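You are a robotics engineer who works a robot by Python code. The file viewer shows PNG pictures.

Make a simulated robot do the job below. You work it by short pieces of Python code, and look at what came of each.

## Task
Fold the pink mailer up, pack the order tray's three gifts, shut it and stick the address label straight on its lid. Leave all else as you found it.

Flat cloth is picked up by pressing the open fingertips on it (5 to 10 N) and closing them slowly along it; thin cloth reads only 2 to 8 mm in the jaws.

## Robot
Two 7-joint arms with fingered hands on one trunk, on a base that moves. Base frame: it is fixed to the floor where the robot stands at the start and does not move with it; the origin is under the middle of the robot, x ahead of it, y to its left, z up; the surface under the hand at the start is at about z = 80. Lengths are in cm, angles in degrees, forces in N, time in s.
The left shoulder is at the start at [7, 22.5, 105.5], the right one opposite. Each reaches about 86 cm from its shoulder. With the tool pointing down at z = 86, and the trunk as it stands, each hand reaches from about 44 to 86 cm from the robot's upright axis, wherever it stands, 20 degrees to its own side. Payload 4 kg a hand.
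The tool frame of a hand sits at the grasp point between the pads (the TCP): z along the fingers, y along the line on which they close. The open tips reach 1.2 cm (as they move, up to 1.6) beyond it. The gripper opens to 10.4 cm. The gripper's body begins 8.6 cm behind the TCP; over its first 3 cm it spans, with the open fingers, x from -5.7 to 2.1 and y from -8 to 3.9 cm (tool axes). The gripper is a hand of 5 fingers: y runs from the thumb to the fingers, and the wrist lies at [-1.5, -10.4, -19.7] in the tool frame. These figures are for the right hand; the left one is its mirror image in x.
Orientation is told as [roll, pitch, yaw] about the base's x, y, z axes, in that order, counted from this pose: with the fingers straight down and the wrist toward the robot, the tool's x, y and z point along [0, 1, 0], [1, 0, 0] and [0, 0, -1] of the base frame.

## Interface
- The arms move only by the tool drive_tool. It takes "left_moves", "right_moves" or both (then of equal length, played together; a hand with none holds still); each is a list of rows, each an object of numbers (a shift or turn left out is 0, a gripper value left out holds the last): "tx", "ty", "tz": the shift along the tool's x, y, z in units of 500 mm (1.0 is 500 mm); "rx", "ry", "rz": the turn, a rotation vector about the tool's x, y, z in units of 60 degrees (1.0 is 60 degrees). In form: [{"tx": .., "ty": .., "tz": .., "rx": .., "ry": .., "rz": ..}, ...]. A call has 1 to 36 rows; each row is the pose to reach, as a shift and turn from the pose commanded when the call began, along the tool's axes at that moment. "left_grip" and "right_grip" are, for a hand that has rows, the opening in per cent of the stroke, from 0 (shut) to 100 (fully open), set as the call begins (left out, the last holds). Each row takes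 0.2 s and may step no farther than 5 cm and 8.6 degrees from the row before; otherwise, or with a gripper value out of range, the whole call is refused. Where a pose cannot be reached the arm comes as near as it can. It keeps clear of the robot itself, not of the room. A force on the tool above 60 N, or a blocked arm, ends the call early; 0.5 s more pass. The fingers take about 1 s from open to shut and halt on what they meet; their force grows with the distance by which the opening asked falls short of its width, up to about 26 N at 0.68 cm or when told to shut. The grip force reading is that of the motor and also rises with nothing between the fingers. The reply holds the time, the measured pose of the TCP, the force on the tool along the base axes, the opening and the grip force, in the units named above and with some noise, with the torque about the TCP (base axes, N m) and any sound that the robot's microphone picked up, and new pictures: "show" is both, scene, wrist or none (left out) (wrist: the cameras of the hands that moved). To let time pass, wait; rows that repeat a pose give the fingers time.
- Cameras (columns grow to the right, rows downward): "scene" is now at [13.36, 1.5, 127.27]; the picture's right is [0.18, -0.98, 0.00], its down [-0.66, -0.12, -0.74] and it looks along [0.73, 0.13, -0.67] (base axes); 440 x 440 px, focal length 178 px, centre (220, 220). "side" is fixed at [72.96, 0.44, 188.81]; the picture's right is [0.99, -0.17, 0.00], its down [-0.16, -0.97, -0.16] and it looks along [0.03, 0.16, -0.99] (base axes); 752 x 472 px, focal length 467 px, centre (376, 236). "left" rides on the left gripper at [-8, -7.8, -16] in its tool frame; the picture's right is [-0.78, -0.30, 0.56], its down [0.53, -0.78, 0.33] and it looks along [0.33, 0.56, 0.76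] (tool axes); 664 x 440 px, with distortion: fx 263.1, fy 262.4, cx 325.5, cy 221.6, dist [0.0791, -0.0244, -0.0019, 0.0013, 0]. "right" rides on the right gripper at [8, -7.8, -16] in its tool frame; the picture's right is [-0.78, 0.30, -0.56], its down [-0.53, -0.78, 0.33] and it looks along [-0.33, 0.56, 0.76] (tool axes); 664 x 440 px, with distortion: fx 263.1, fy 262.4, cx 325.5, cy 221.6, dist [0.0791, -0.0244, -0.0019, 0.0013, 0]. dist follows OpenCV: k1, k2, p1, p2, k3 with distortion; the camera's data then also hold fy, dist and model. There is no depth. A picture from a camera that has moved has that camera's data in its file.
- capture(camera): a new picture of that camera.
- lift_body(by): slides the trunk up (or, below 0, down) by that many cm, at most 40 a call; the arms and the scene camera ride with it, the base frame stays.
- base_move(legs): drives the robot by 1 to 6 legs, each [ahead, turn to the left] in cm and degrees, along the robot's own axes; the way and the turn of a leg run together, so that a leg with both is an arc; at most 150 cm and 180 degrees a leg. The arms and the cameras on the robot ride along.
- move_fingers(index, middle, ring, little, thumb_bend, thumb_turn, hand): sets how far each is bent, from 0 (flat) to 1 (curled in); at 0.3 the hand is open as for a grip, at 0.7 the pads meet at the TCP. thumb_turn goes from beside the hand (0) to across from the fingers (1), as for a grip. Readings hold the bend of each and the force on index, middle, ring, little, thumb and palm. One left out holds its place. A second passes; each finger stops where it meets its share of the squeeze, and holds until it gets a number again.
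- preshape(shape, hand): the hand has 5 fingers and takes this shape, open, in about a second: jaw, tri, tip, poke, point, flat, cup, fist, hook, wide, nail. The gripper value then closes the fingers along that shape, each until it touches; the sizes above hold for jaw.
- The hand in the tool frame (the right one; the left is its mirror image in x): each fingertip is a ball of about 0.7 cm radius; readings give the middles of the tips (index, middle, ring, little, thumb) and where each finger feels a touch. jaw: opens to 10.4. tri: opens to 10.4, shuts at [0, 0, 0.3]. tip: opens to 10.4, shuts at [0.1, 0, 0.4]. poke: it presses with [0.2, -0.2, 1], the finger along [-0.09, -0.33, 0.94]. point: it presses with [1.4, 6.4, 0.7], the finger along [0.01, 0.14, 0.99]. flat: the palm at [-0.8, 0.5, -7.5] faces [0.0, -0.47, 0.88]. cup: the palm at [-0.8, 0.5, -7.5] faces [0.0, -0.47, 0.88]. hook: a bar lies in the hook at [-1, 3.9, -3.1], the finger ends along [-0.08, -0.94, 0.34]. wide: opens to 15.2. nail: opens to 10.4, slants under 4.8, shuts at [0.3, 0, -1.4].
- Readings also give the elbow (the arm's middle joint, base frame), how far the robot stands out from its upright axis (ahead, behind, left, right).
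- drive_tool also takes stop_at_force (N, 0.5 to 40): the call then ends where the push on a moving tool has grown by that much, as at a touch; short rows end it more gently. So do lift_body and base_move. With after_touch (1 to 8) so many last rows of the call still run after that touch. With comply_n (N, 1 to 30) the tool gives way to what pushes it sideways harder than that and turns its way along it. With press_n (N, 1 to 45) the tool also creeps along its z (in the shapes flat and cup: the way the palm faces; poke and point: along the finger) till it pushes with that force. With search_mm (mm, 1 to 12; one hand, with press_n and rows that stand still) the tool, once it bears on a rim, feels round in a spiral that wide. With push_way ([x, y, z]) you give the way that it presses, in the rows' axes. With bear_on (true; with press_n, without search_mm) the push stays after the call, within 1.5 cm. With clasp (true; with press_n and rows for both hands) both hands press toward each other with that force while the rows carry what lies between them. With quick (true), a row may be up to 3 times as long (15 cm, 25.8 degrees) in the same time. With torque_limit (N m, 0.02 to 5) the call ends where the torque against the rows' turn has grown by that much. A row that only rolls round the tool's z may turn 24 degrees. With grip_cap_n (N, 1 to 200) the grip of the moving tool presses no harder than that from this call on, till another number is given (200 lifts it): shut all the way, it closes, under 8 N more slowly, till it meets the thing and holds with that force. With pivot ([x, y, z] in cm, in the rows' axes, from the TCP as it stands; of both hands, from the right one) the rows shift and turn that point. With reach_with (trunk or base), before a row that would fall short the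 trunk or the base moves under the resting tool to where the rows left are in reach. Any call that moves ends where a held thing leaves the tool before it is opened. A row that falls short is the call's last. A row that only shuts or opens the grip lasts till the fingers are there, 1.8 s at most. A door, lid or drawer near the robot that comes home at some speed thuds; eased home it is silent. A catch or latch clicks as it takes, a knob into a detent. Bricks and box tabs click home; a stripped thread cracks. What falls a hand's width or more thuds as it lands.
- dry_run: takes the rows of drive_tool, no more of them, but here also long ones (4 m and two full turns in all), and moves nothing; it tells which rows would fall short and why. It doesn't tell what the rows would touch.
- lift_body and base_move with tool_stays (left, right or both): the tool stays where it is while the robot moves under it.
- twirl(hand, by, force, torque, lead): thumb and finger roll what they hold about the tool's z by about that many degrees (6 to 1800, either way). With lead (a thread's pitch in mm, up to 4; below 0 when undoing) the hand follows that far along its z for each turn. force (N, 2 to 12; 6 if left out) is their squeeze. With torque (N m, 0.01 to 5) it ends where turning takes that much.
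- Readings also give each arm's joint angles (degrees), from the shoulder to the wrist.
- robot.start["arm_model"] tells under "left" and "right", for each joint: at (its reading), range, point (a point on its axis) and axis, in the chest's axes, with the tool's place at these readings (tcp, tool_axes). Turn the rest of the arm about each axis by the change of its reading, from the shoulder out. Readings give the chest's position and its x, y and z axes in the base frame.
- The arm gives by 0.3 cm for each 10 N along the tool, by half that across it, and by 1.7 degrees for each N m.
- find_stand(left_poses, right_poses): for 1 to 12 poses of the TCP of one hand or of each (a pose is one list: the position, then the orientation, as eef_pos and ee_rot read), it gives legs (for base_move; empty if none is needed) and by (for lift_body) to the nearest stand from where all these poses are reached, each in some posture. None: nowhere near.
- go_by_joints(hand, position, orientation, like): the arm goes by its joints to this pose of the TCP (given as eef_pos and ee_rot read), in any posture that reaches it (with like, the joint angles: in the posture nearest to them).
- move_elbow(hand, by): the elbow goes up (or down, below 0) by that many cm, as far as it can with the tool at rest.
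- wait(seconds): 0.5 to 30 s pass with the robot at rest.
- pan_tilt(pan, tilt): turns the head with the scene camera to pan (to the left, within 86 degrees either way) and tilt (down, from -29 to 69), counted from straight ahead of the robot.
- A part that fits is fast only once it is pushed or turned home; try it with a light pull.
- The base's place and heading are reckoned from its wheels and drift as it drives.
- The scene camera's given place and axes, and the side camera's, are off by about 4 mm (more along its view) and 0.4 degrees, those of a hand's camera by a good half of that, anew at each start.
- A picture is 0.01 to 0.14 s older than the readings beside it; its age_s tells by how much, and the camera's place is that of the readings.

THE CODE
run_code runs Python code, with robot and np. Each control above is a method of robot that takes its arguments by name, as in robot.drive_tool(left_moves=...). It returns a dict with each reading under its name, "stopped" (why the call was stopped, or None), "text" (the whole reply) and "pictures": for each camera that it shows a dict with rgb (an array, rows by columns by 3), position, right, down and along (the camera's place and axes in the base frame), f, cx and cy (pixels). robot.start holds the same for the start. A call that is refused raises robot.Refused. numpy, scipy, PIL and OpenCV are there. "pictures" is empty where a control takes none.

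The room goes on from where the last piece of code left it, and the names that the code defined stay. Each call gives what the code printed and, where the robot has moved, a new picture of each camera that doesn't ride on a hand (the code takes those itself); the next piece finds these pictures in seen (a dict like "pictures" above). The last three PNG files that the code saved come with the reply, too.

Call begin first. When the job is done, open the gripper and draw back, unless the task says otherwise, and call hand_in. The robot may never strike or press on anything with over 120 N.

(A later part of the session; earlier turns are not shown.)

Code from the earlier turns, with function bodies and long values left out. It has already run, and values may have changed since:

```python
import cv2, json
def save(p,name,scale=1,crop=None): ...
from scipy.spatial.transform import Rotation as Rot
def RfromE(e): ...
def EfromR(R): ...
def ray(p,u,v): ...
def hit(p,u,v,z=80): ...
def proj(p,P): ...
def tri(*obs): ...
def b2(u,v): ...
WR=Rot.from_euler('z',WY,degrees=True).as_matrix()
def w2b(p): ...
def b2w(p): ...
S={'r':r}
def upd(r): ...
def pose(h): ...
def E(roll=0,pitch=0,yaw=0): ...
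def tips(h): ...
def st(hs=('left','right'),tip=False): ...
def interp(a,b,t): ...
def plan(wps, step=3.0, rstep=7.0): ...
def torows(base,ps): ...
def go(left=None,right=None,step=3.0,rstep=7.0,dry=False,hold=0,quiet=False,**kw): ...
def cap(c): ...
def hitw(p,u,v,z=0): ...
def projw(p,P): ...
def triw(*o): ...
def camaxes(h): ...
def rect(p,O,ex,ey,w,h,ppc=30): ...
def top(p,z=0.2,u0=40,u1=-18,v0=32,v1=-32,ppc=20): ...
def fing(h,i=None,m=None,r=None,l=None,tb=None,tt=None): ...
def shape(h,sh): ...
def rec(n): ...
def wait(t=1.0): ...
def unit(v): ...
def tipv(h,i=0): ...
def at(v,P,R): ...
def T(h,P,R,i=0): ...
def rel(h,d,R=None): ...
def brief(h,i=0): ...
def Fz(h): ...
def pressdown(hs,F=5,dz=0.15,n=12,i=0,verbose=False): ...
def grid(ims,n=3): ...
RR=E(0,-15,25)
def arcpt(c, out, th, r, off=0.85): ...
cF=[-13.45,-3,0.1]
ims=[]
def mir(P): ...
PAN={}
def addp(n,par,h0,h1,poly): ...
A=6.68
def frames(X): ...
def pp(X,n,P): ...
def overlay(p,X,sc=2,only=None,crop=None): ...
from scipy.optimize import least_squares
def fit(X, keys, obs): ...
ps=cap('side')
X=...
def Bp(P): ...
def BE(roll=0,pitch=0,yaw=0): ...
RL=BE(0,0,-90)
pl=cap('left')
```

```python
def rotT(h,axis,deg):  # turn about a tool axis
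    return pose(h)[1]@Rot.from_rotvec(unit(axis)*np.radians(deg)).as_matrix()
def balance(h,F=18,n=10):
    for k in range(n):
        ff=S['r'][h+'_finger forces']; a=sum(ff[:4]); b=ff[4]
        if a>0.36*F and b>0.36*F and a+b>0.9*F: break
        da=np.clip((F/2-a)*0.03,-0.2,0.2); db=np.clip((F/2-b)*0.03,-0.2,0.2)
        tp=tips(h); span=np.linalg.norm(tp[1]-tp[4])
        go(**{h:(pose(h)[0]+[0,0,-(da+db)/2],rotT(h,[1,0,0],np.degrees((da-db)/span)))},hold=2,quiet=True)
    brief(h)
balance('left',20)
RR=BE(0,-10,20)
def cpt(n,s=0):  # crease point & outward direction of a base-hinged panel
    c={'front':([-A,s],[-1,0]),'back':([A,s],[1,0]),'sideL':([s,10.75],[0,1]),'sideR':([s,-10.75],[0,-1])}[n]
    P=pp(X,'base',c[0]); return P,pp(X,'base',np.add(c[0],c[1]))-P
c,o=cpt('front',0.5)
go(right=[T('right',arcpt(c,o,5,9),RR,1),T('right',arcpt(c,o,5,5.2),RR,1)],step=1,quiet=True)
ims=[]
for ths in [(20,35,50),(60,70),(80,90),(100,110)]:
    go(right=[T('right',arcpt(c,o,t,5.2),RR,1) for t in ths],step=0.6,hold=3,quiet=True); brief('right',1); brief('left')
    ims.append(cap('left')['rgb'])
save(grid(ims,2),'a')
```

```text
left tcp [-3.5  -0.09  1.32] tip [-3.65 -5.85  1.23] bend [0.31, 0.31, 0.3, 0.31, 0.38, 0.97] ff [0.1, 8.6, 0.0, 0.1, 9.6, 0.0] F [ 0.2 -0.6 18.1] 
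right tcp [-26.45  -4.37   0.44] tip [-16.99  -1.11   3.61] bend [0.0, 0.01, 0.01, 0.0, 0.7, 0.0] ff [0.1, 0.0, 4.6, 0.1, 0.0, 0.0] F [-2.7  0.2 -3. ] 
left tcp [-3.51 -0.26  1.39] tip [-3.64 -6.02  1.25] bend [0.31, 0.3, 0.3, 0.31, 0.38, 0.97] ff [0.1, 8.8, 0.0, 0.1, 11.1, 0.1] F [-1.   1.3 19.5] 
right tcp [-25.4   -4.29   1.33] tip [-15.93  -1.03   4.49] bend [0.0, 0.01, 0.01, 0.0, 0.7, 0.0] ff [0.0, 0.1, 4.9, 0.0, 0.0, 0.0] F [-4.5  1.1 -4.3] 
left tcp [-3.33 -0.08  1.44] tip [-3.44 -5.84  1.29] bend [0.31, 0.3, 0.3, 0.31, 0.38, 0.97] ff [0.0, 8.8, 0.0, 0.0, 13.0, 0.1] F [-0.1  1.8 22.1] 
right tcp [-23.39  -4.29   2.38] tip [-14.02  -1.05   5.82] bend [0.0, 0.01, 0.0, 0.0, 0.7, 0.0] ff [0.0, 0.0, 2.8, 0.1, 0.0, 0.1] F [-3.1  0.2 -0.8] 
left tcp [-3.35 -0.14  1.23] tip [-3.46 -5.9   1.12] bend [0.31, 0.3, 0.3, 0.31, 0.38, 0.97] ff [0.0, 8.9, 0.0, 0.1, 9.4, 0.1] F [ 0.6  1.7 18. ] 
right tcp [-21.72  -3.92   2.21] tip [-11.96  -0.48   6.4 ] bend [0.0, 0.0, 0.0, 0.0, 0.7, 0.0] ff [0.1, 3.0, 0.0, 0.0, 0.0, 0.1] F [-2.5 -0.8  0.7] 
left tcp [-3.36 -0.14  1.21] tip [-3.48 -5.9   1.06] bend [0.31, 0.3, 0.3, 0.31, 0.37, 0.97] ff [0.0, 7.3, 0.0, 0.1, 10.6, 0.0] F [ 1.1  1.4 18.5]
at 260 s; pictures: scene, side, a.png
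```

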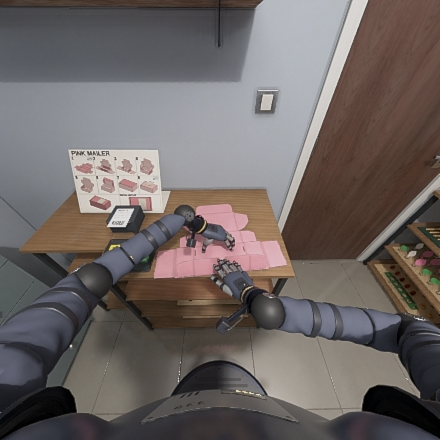

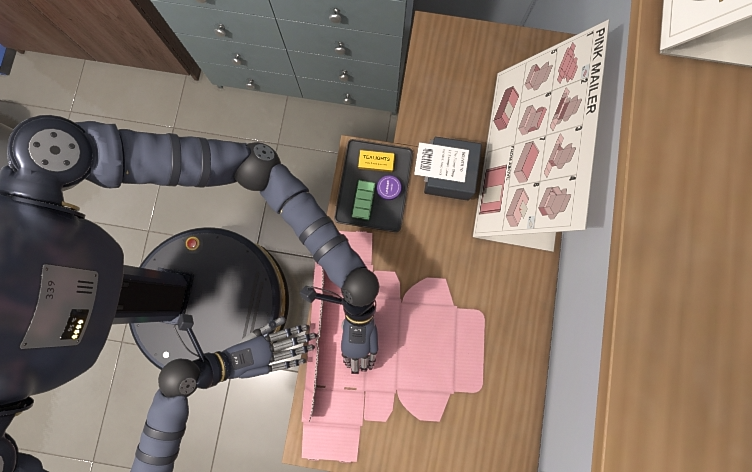

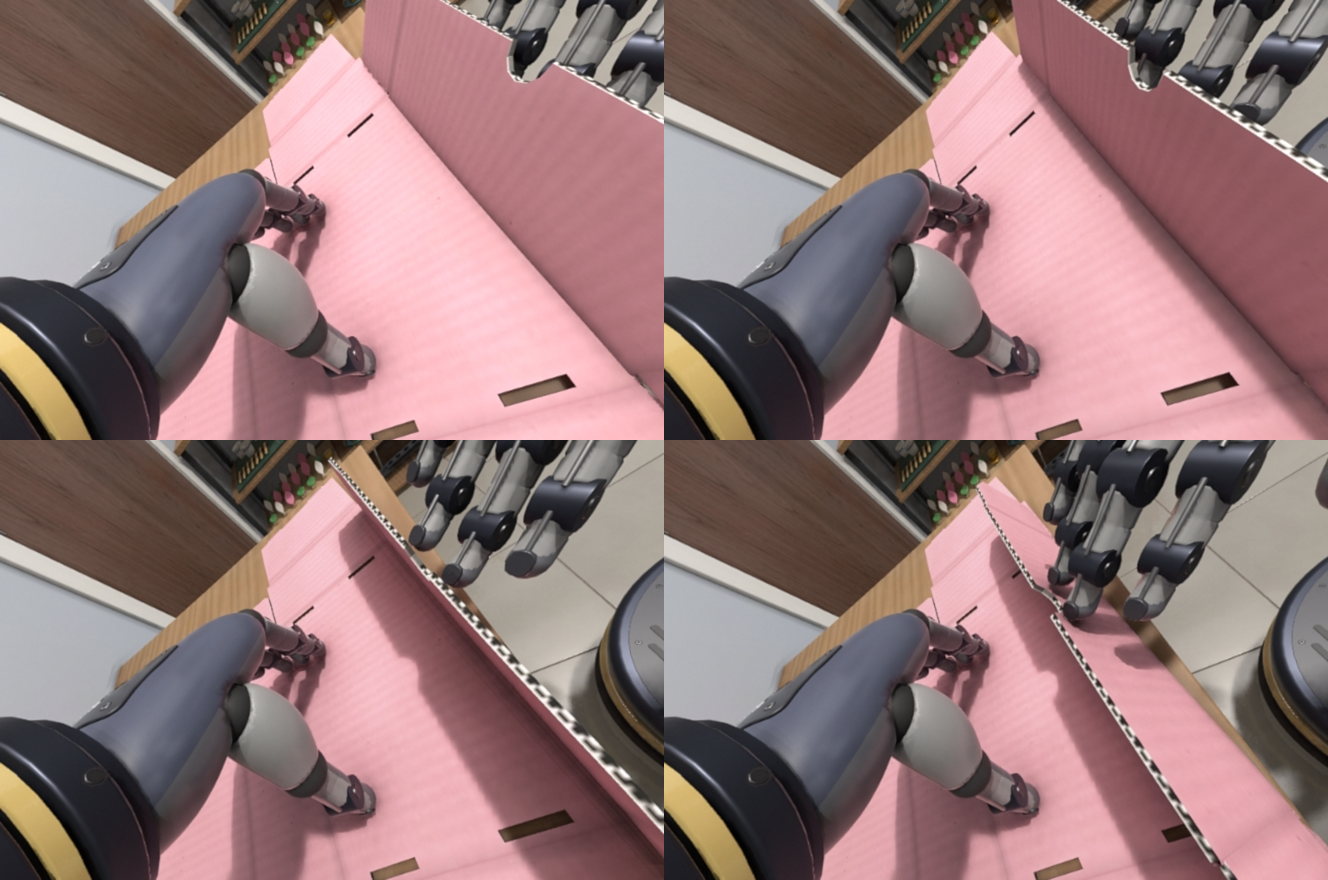

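```python
print(S['r']['right_fingertips'])
p110=cap('left'); s110=cap('side')
go(right=[rel('right',[-3,0,-0.3]),rel('right',[-9,-1,-2])],step=0.8,hold=3,quiet=True); brief('right',1)
pl=cap('left'); ps=cap('side')
wait(5); pl2=cap('left')
X['front']=110; a=overlay(p110,X,1)
X['front']=65; b=overlay(pl,X,1); c_=overlay(pl2,X,1)
save(grid([a,b,c_],2),'a'); save(overlay(ps,X,4,crop=(250,210,510,472)),'b')
print(S['r']['right_fingertips'])
```

```text
[[1.25, 9.62, -2.39], [-1.04, 10.85, -2.41], [-3.18, 9.73, -2.26], [-5.43, 7.62, -3.62], [4.02, 5.64, -4.67]]
right tcp [-30.7   -4.88   0.02] tip [-21.02  -1.59   3.73] bend [0.0, 0.0, 0.0, 0.0, 0.7, 0.0] ff [0.1, 0.0, 0.0, 0.0, 0.0, 0.0] F [-0.9  0.7 -0.4] 
[[1.25, 9.62, -2.39], [-1.13, 10.63, -1.98], [-3.16, 9.85, -2.37], [-5.43, 7.62, -3.62], [4.02, 5.64, -4.67]]
at 271 s; pictures: scene, side, a.png, b.png
```

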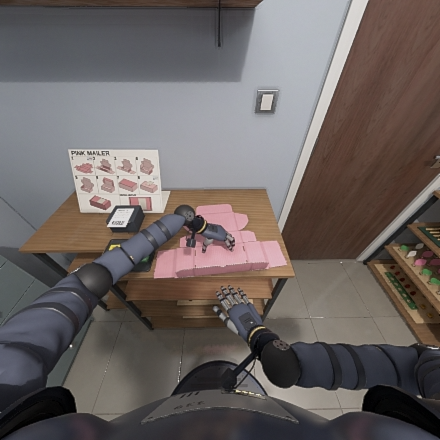

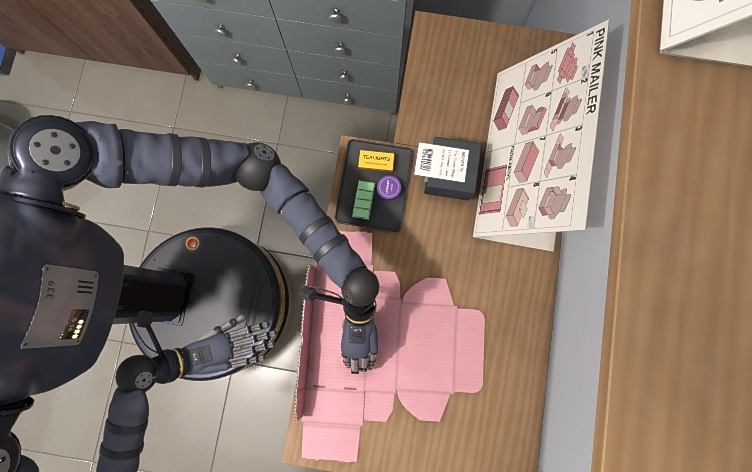

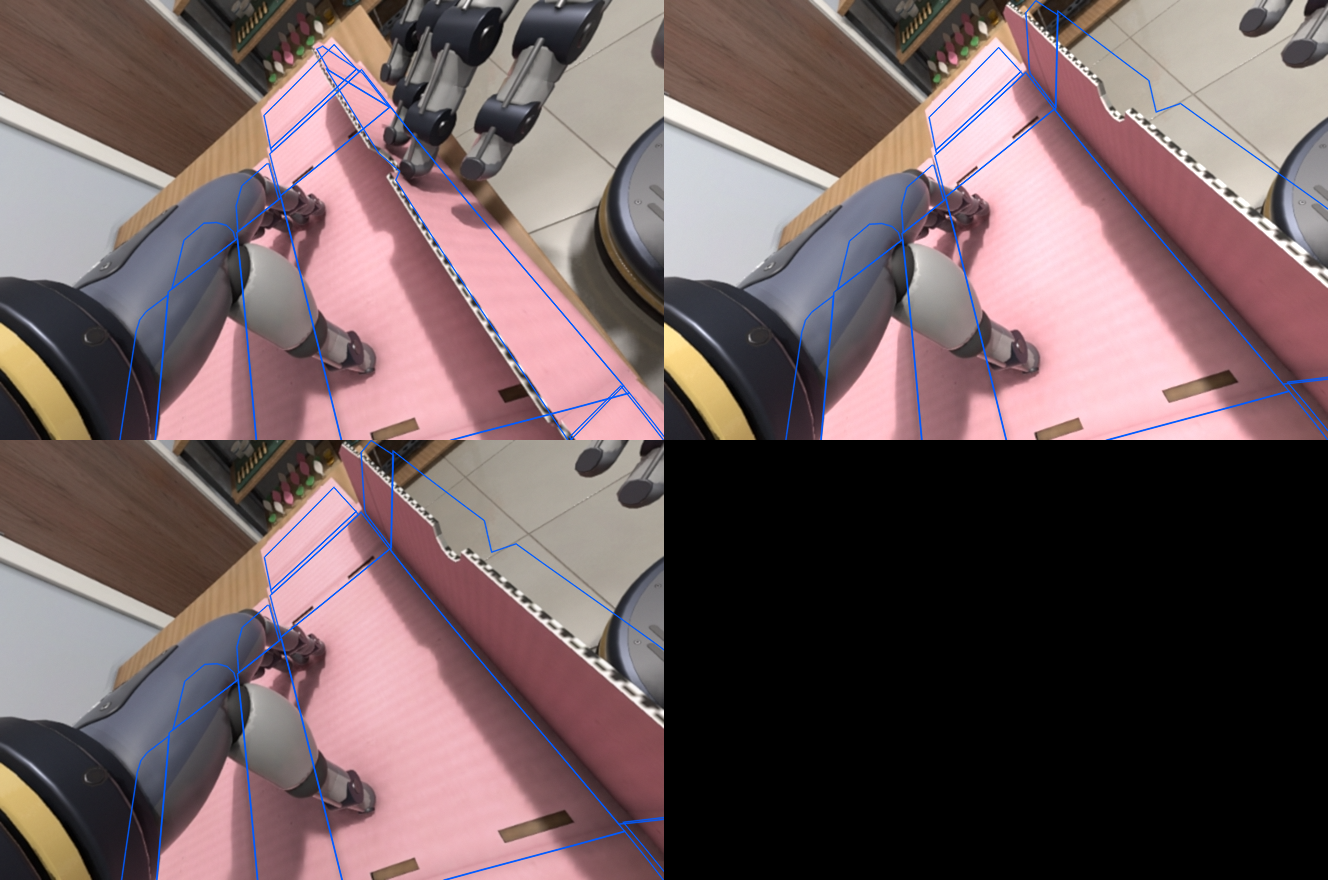

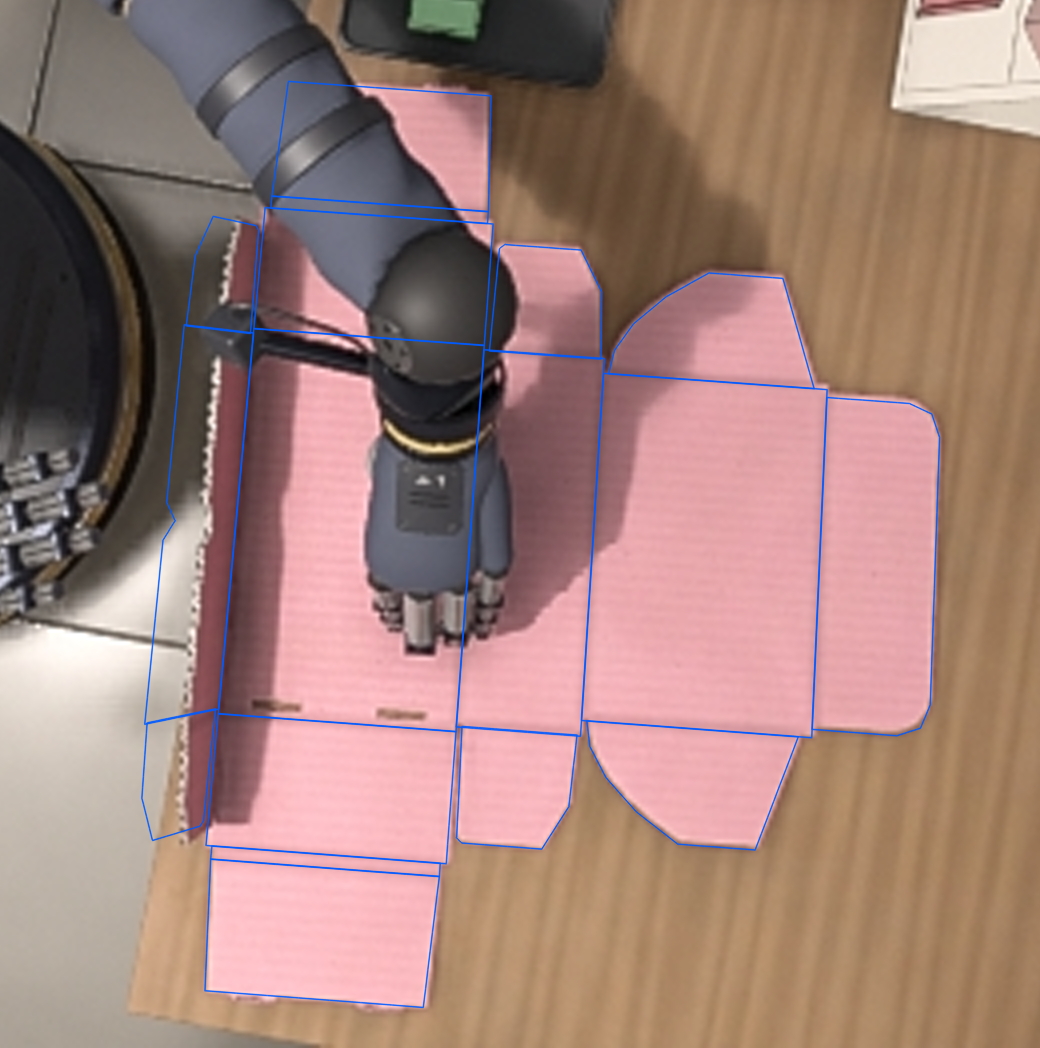

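```python
X['front']=84; X['u']=-6.45
a=overlay(ps,X,5,only=['front','earFL','earFR','base'],crop=(280,250,380,440))
RR=BE(0,0,20)
c,o=cpt('front',-3.0)
go(right=[T('right',arcpt(c,o,70,5.0),RR,1)],step=1,quiet=True)
for ths in [(85,100,110),(118,)]:
    go(right=[T('right',arcpt(c,o,t,5.0),RR,1) for t in ths],step=0.6,hold=3,quiet=True); brief('right',1); brief('left')
s2=cap('side'); p2=cap('left')
X['front']=119
b=overlay(s2,X,5,only=['front','earFL','earFR','base'],crop=(280,250,380,440))
save(np.hstack([a,b]),'a'); save(overlay(p2,X,1.5),'b')
```

```text
right tcp [-21.97  -7.6    3.23] tip [-11.74  -3.89   5.4 ] bend [0.0, 0.0, 0.01, 0.0, 0.7, 0.0] ff [0.0, 2.5, 0.0, 0.1, 0.0, 0.0] F [-2.9 -0.   0.3] 
left tcp [-3.36 -0.15  1.23] tip [-3.5  -5.91  1.1 ] bend [0.31, 0.3, 0.3, 0.31, 0.37, 0.97] ff [0.0, 7.3, 0.0, 0.0, 10.9, 0.0] F [ 0.8  1.7 18.2] 
right tcp [-21.68  -7.88   2.69] tip [-11.42  -4.29   4.79] bend [0.0, 0.0, 0.01, 0.0, 0.7, 0.0] ff [0.1, 3.2, 0.1, 0.1, 0.0, 0.0] F [-2.   0.5  3.1] 
left tcp [-3.34 -0.14  1.23] tip [-3.48 -5.9   1.1 ] bend [0.31, 0.3, 0.3, 0.31, 0.37, 0.97] ff [0.1, 8.8, 0.0, 0.1, 9.2, 0.0] F [ 0.7  1.1 18.5]
at 279 s; pictures: scene, side, a.png, b.png
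```

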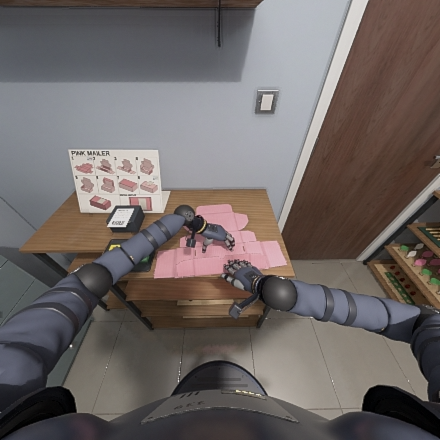

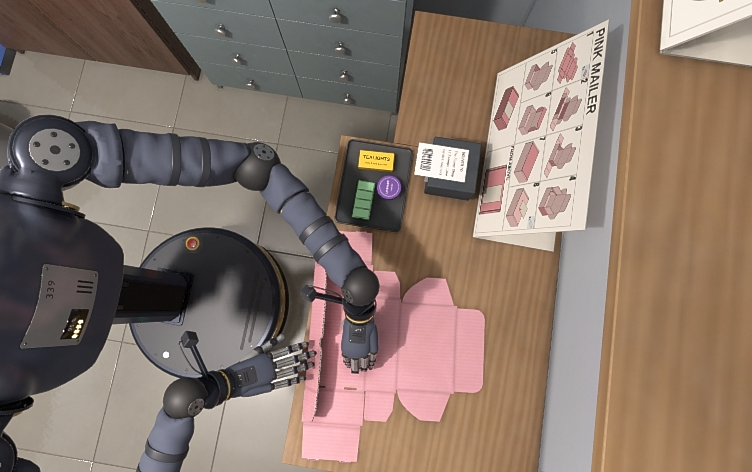

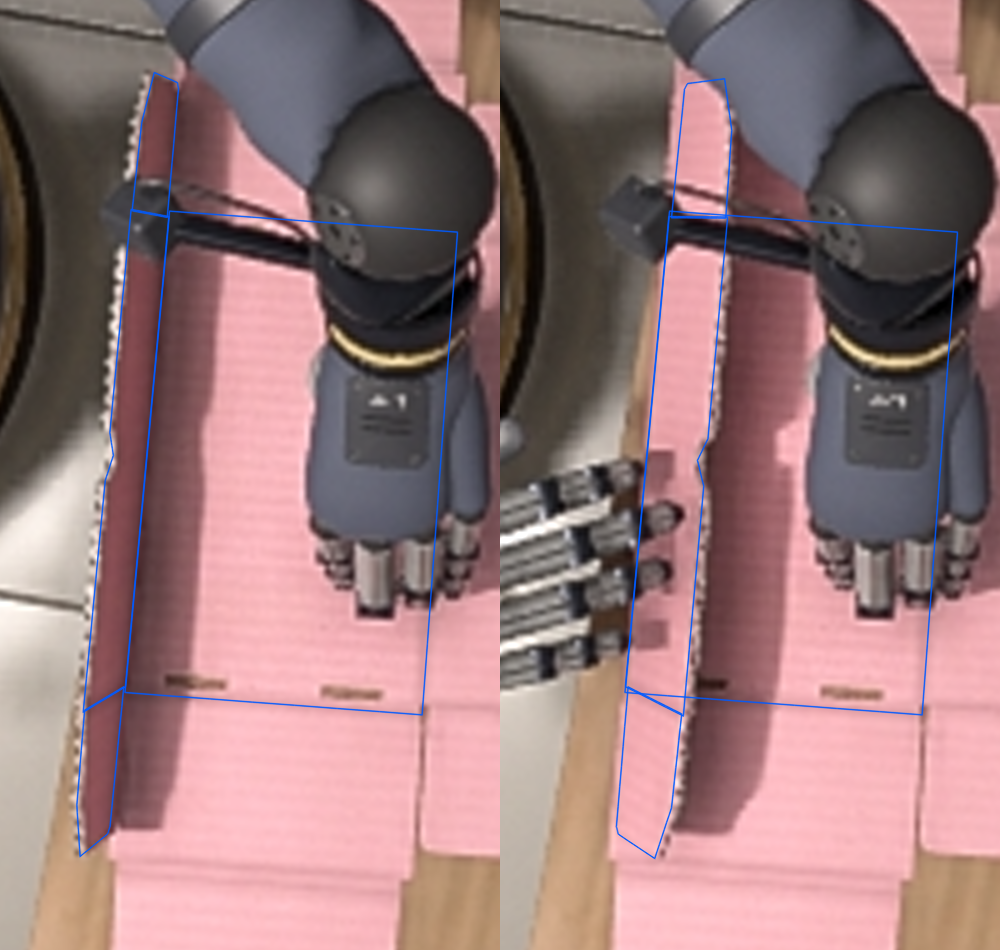

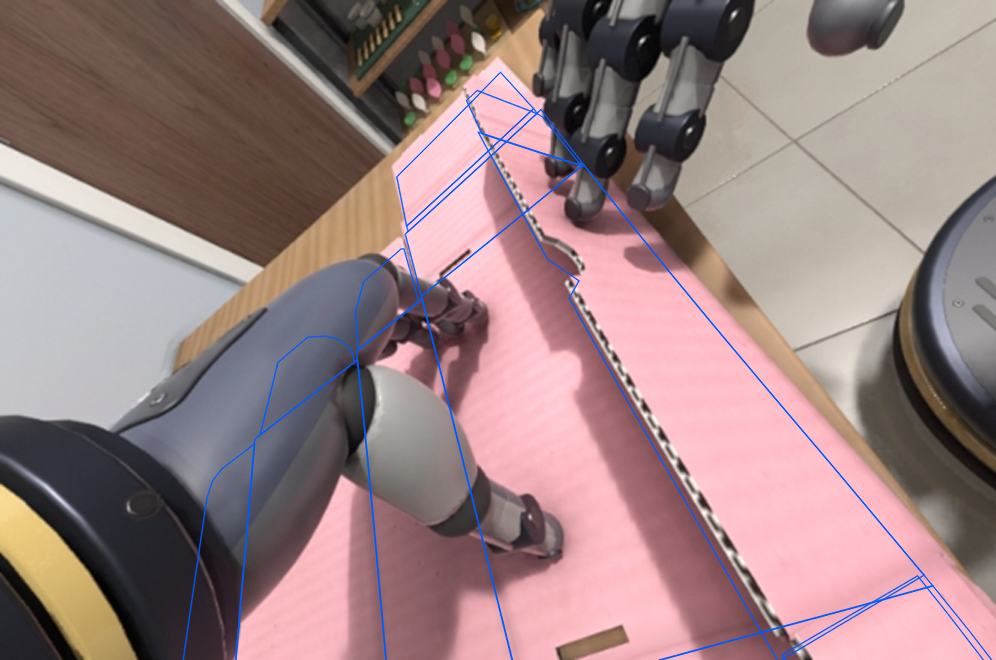

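```python
go(right=[rel('right',[-2.5,0,0.5]),rel('right',[-9,-2,0.5])],step=0.6,hold=3,quiet=True)
go(left=rel('left',[0,0,10]),step=1,quiet=True)
go(right=([-10,-26,14],E(0,0,45)),step=2.5,quiet=True)
ps=cap('side'); pl=cap('left'); pr=cap('right')
X['front']=91
save(overlay(ps,X,4,crop=(250,210,510,472)),'a'); save(overlay(pl,X,2),'b'); save(overlay(pr,X,2),'c'); st()
```

```text
> right joints allow a turn about the tool's z of: [160.0, -170.0]
left p [-3.41  0.15 10.16] e [  0.   -1.5 -85.1] F [0.9 0.6 0.6] w 9.77 gf 0.1 ff [0.0, 0.1, 0.0, 0.0, 0.1, 0.1] q [56, 20, -56, 80, 79, -72, -40] elb [-25.  32.  24.]
right p [-10.07 -25.93  14.11] e [ 0.   0.1 45.1] F [-0.1 -0.6 -0.8] w 0.0 gf 0.0 ff [0.1, 0.0, 0.0, 0.0, 0.0, 0.0] q [58, 69, -64, 113, 82, -53, -6] elb [-41. -53.  34.]
at 291 s; pictures: scene, side, a.png, b.png, c.png
```

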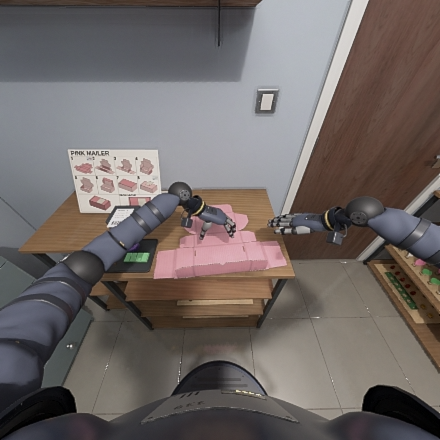

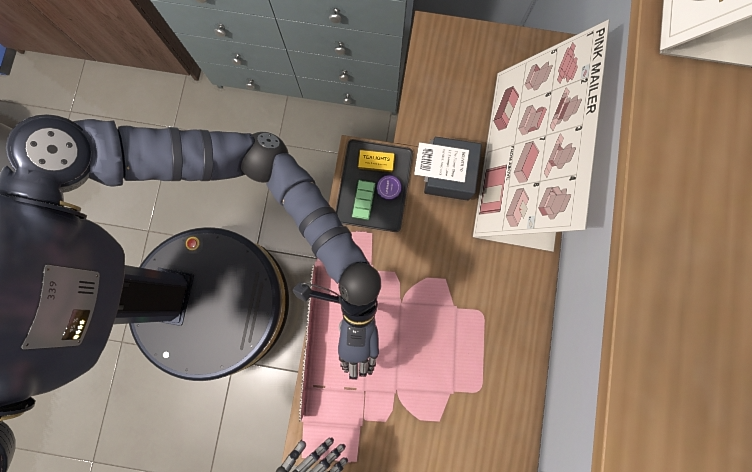

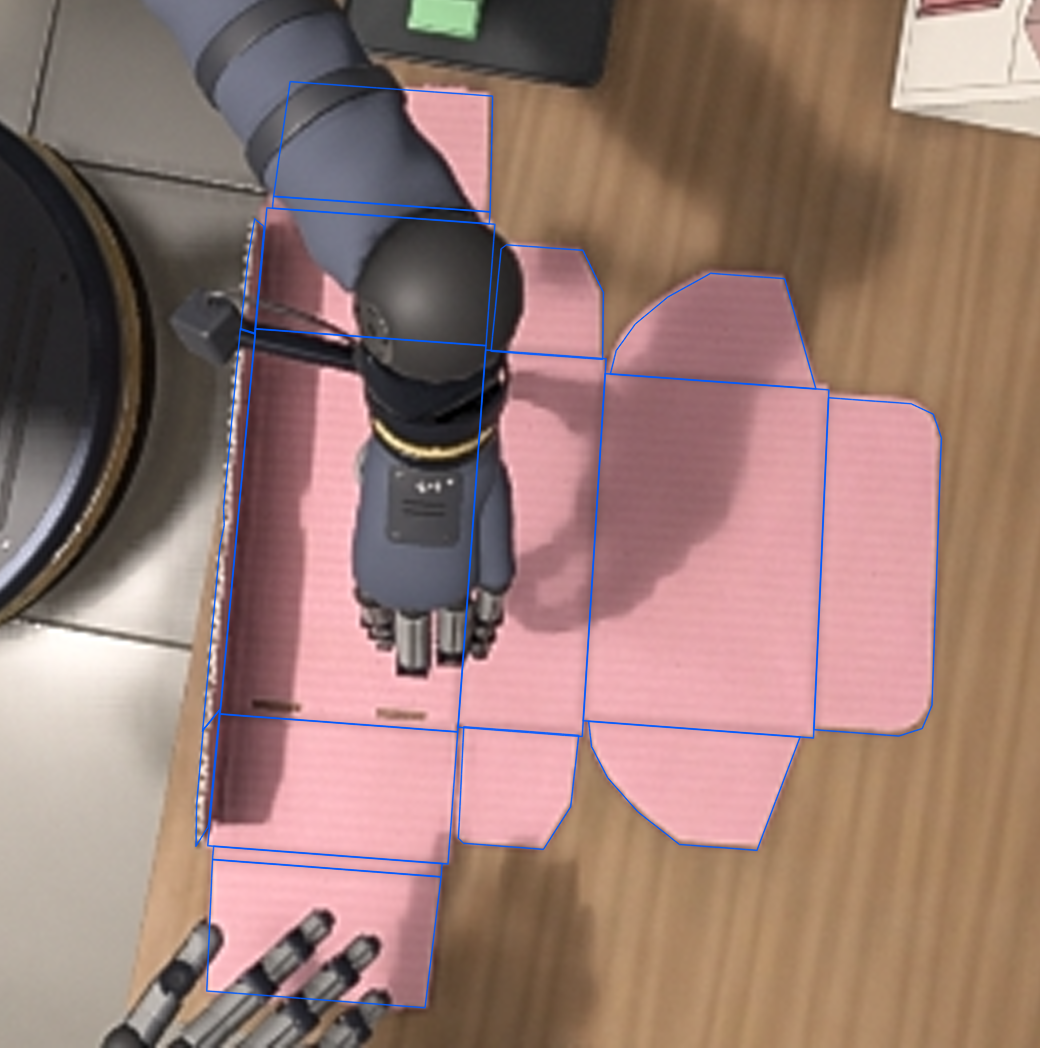

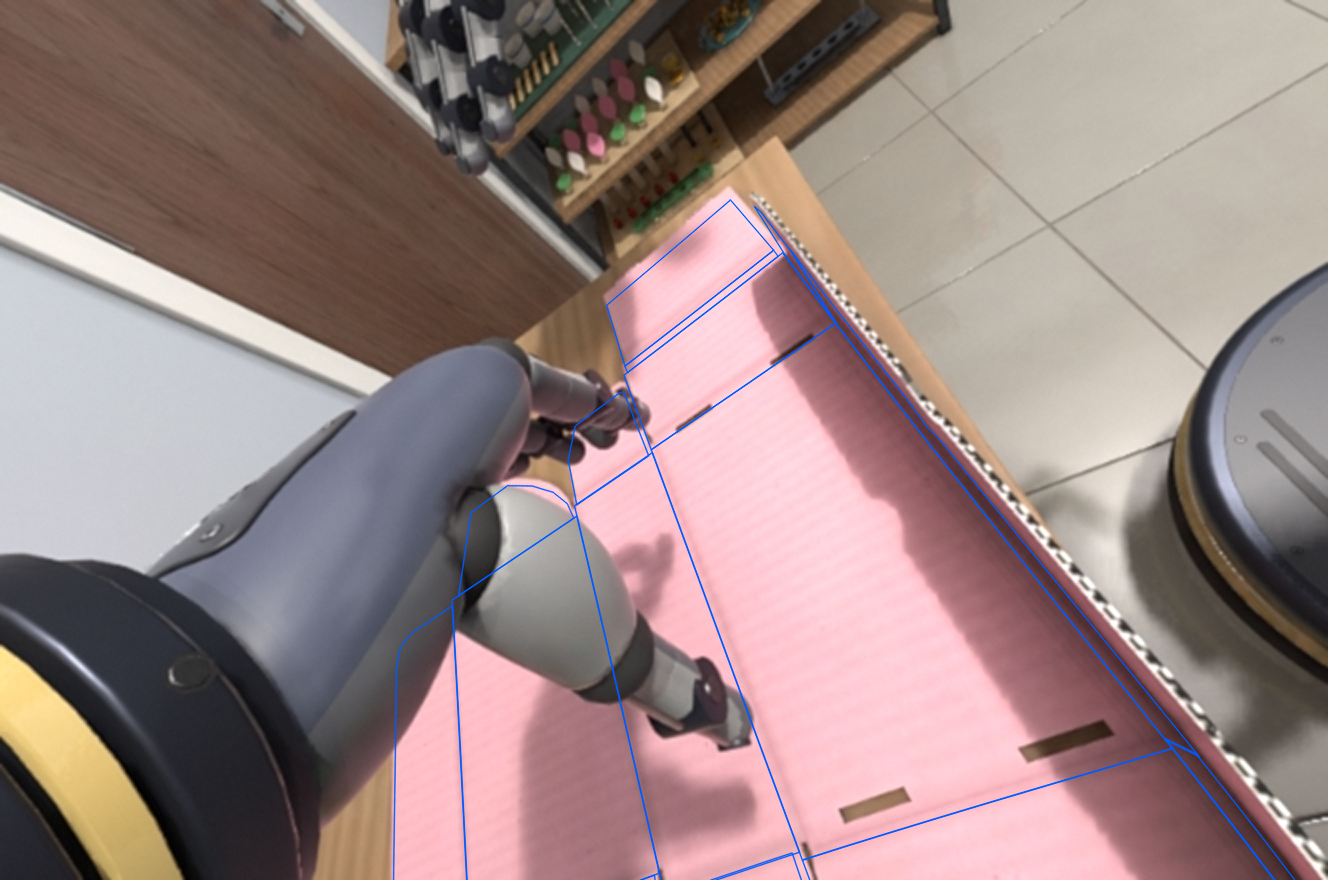

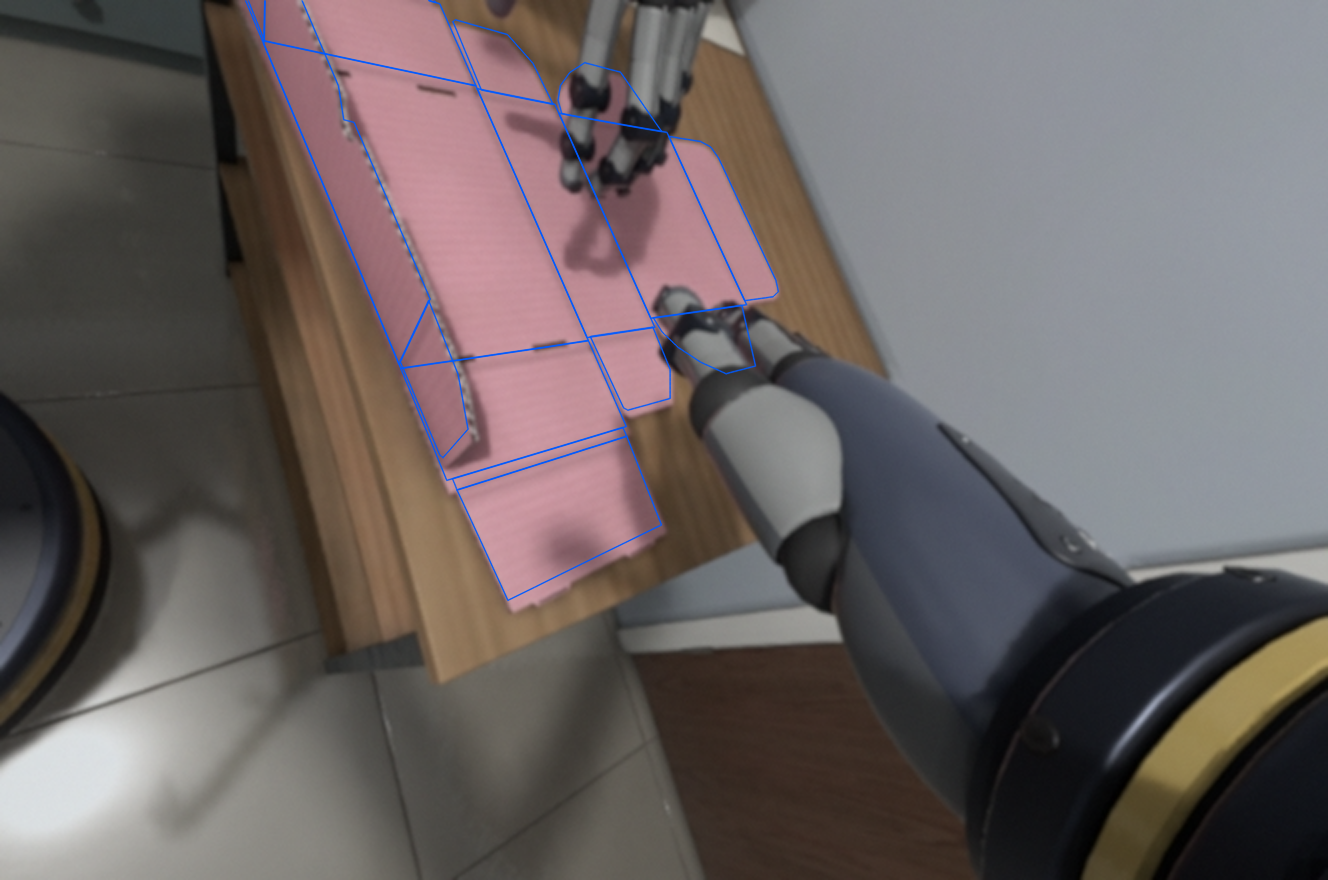

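```python
def px(x,y,sc=2,crop=(0,0)): return ((x+.5)/sc-.5+crop[0],(y+.5)/sc-.5+crop[1])
oL=[(pl,'base',(-3.5,10.15),px(1066,741)),(pl,'base',(3.5,10.15),px(875,805)),(pl,'base',(3.5,-10.15),px(694,417)),(pl,'base',(-3.5,-10.15),px(792,349)),(pl,'base',(-6,-25.35),px(732,186)),(pl,'base',(6,-25.35),px(604,296))]
oR=[(pr,'base',(3.5,10.15),px(437,91)),(pr,'base',(3.5,-10.15),px(549,346)),(pr,'base',(-6,-25.35),px(514,611)),(pr,'base',(6,-25.35),px(666,534)),(pr,'base',(-6.68,-17.8),px(448,493))]
print(X)
fit(X,['u','v','yaw'],oL);fit(X,['u','v','yaw','z'],oL);fit(X,['u','v','yaw'],oR);fit(X,['u','v','yaw','z'],oR);
fit(X,['u','v','yaw','z'],oR+oL);
print(pl['position'],pl['along'])
p,R=pose('left'); print(R.T@(b2w(pl['position'])-p), R.T@WR.T@np.array([pl['right'],pl['down'],pl['along']]).T)
```

```text
{'u': -6.45, 'v': -0.75, 'yaw': 5.07, 'front': 91}
{'u': -7.02, 'v': -1.2, 'yaw': 5.41} res [1.3 1.9 1.9 2.1 3.  2.7]
{'u': -7.07, 'v': -1.14, 'yaw': 5.49, 'z': 0.68} res [0.2 0.2 0.2 0.3 0.9 0.6]
{'u': -6.6, 'v': -1.45, 'yaw': 5.56} res [0.4 0.7 0.8 0.7 1. ]
{'u': -6.61, 'v': -1.45, 'yaw': 5.54, 'z': 0.16} res [0.3 0.7 0.8 0.6 1. ]
{'u': -6.96, 'v': -1.27, 'yaw': 5.71, 'z': 0.45} res [3.8 1.9 2.7 1.9 1.9 2.4 2.3 0.8 0.7 1.8 0.7]
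[ 60.58   4.82 105.94] [ 0.19 -0.64 -0.75]
[ -8.13  -7.77 -15.99] [[-0.78  0.53  0.33]
 [-0.3  -0.78  0.56]
 [ 0.56  0.33  0.76]]
at 291 s; pictures: none, as the robot has not moved
```

```python
CAL={'left':[],'right':[]}
views=[([2,16,14],(0,0,-50)),([8,20,14],(0,10,-80)),([-2,6,14],(0,0,-10)),([4,22,12],(15,-20,-55)),([10,10,16],(-10,20,-30))]
for P,e in views:
    go(left=(P,E(*e)),right=([P[0],-P[1]-6,P[2]],E(-e[0],e[1],-e[2])),hold=4,quiet=True)
    if 'out of reach' in S['r']['text']: print('short',P)
    wait(0.5)
    for h in CAL: CAL[h].append(cap(h))
save(grid([p['rgb'] for p in CAL['left']+CAL['right']],4),'a',0.6)
```

```text
at 310 s; pictures: scene, side, a.png
```

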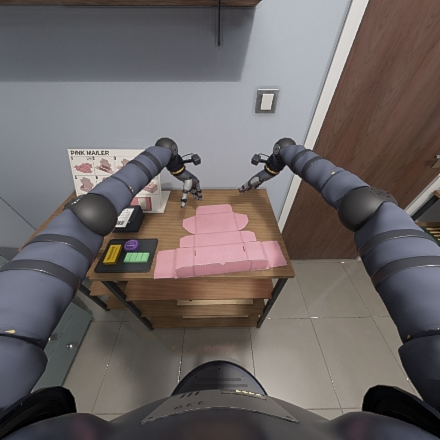

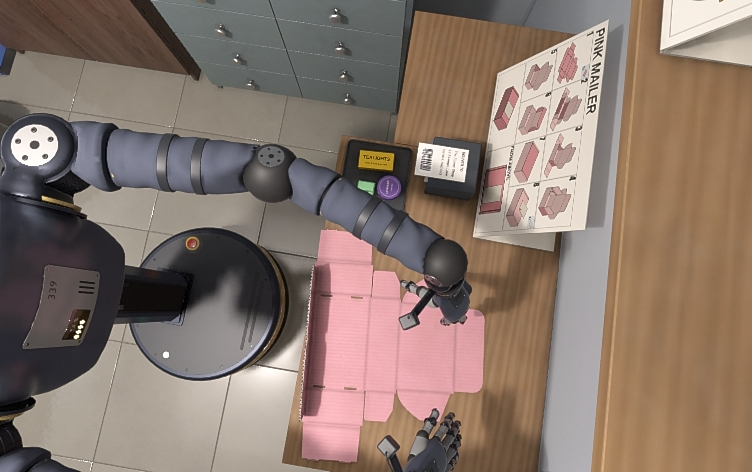

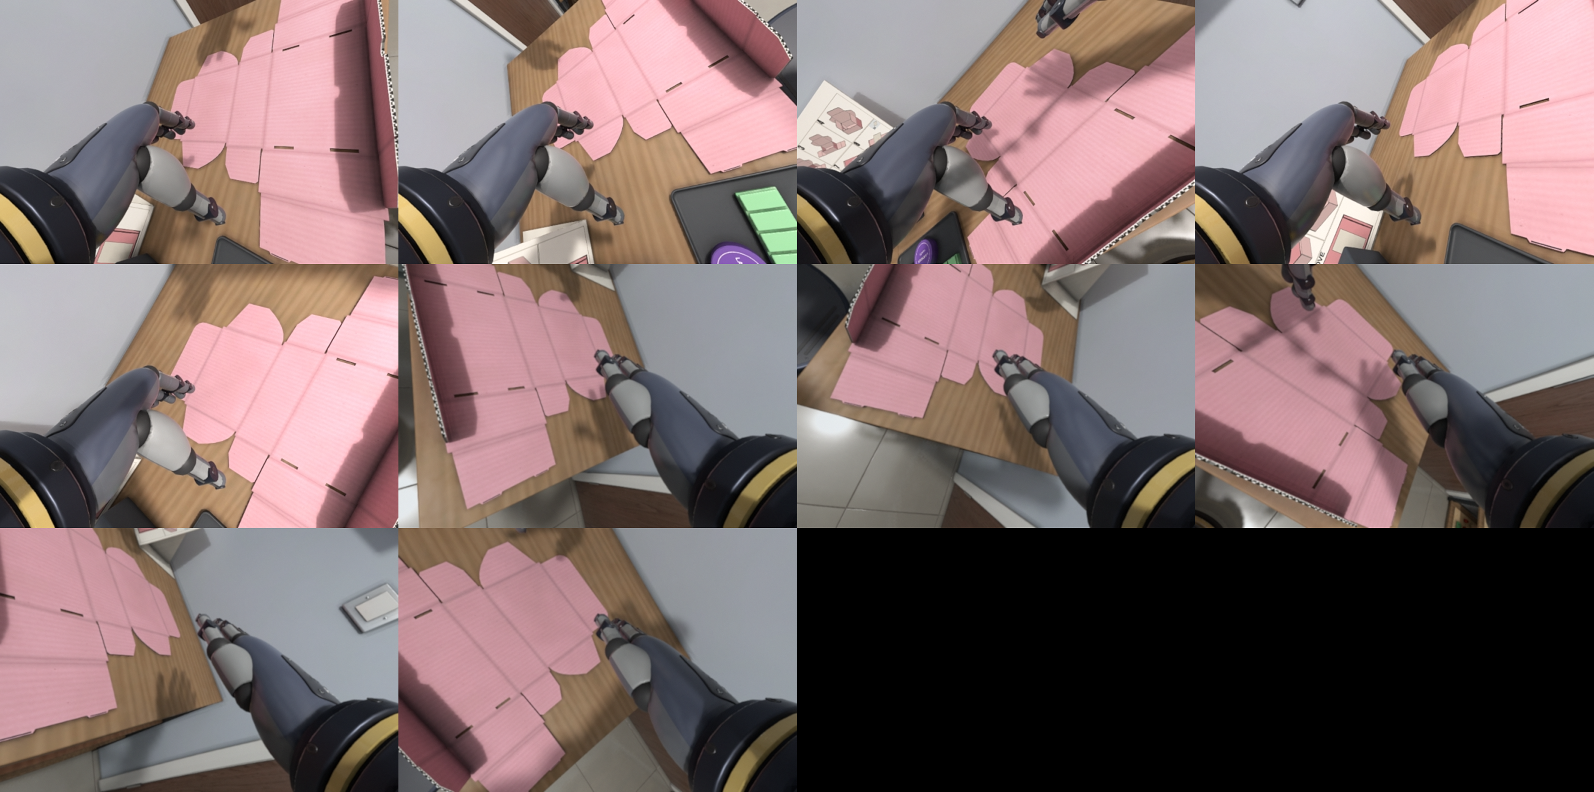

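```python
from scipy.ndimage import map_coordinates, gaussian_filter
CORR={'left':np.zeros(6),'right':np.zeros(6),'side':np.zeros(6),'scene':np.zeros(6)}
def corr(p,c):
    q=dict(p); M=np.array([p['right'],p['down'],p['along']]).T
    q['position']=np.array(p['position'])+M@c[:3]; M=M@Rot.from_rotvec(np.radians(c[3:])).as_matrix()
    q['right'],q['down'],q['along']=M.T; return q
half=[(-6.35,18.5),(-6.0,25.35),None,(6.0,25.35),(6.35,18.5),None,(7.45,16.65),(11.9,16.65),(13.25,14.3),None,(19.4,15.85),(23.7,15.85),(25.8,9.65),None,(26.55,9.2),(31.3,9.2),None,(33.1,7.4),(33.1,0),None,(-6.0,25.35),(-5.0,25.35),None,(-2,25.35),(2,25.35)]
segs=[]
for a,b in zip(half[:-1],half[1:]):
    if a and b: segs+= [(np.array(a),np.array(b)),(np.array([b[0],-b[1]]),np.array([a[0],-a[1]]))]
SP=[];SN=[];SI=[]
for i,(a,b) in enumerate(segs):
    Ln=np.linalg.norm(b-a); d=(b-a)/Ln
    for t in np.arange(0.4,Ln-0.3,0.5): SP.append(a+d*t); SN.append([-d[1],d[0]]); SI.append(i//2)
SP=np.array(SP);SN=np.array(SN);SI=np.array(SI)
def edges(p,X,rng=0.9):
    im=gaussian_filter(p['rgb'].astype(float),(0.6,0.6,0))
    ts=np.linspace(-rng,rng,37); out=[]
    for k,(P,N) in enumerate(zip(SP,SN)):
        W=pp(X,'base',P+ts[:,None]*N); dv=w2b(W[18])-p['position']
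        if dv@p['along']<0.55*np.linalg.norm(dv): continue
        uv=projw(p,W)
        if uv.min()<2 or uv[:,0].max()>im.shape[1]-3 or uv[:,1].max()>im.shape[0]-3: continue
        c=np.stack([map_coordinates(im[...,j],[uv[:,1],uv[:,0]],order=1) for j in range(3)],-1)
        i0=c[:3].mean(0); i1=c[-3:].mean(0)
        if not((i0[0]-i0[1])/i0[0]>0.15 and i0[2]>0.97*i0[1] and (i1[1]-i1[2])/i1[1]>0.15): continue
        f=c[:,2]; mid=(i0[2]+i1[2])/2; j=np.argmax(f<mid)
        if j==0: continue
        w=(f[j-1]-mid)/(f[j-1]-f[j]); out.append((k,uv[j-1]+w*(uv[j]-uv[j-1])))
    return out
X0=dict(X,u=-6.7,v=-1.3,yaw=5.5,z=0.22)
sraw=cap('side')
pics=[(h,p) for h in CAL for p in CAL[h]]+[('side',sraw)]
def unpack(a):
    Y=dict(X0,u=a[0],v=a[1],yaw=a[2]); C={'left':a[3:9],'right':a[9:15],'side':a[15:21]}; return Y,C,a[21:]
a=np.zeros(21+SI.max()+1); a[:3]=[-6.7,-1.3,5.5]
for it in range(3):
    Y,C,dd=unpack(a); obs=[(h,p,edges(corr(p,C[h]),Y,1.2 if it==0 else 0.7)) for h,p in pics]
    def res(a):
        Y,C,dd=unpack(a); R=[]
        for h,p,e in obs:
            if not e: continue
            q=corr(p,C[h]); k=np.array([x[0] for x in e]); uv=np.array([x[1] for x in e])
            P=SP[k]+SN[k]*dd[SI[k]][:,None]; u0=projw(q,pp(Y,'base',P)); u1=projw(q,pp(Y,'base',P+0.1*SN[k][:,::-1]*[1,-1]))
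            t=u1-u0; t/=np.linalg.norm(t,axis=1)[:,None]; R.append((uv-u0)[:,0]*t[:,1]-(uv-u0)[:,1]*t[:,0])
        return np.concatenate(R+[a[3:15]/0.3,a[15:21]/0.6,a[21:]/0.1])
    o=least_squares(res,a,loss='soft_l1',f_scale=0.7); a=o.x
    print([len(e) for _,_,e in obs],np.median(np.abs(o.fun)),a[:3],a[3:9],a[9:15],a[15:21],a[21:])
Y,C,dd=unpack(a); CORR.update(C); X.update(u=float(a[0]),v=float(a[1]),yaw=float(a[2]))
def cap(c): return corr(robot.capture(camera=c)['pictures'][c],CORR[c])
save(grid([overlay(corr(CAL['left'][0],C['left']),X,1),overlay(corr(CAL['right'][0],C['right']),X,1),overlay(corr(pl,C['left']),X,1),overlay(corr(p2,C['left']),dict(X,front=120),1)],2),'a',1.2)
```

```text
[112, 103, 96, 98, 119, 117, 107, 110, 121, 123, 115] 0.25430001335979097 [-6.86 -1.11  5.47] [ 0.41  0.34  0.17  0.13 -0.19 -0.01] [-0.25  0.02 -0.52  0.02  0.12  0.01] [-0.15 -0.06 -0.96 -0.1  -0.15 -0.03] [ 0.23 -0.07  0.17 -0.01  0.13  0.2   0.1   0.11  0.25  0.28]
[114, 105, 103, 112, 120, 116, 110, 112, 112, 129, 121] 0.22130359316797446 [-6.86 -1.1   5.45] [ 0.38  0.35  0.16  0.15 -0.16  0.02] [-0.26  0.03 -0.51  0.03  0.15  0.04] [-0.19 -0.03 -0.96 -0.08 -0.12 -0.01] [ 0.23 -0.07  0.18 -0.01  0.15  0.2   0.1   0.11  0.26  0.29]
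[114, 106, 102, 114, 120, 111, 110, 112, 100, 129, 121] 0.2271519840960659 [-6.86 -1.1   5.45] [ 0.38  0.35  0.16  0.15 -0.16  0.02] [-0.27  0.03 -0.52  0.04  0.16  0.04] [-0.19 -0.03 -0.97 -0.08 -0.12 -0.  ] [ 0.23 -0.07  0.18 -0.01  0.15  0.2   0.11  0.11  0.26  0.29]
at 312 s; pictures: a.png
```

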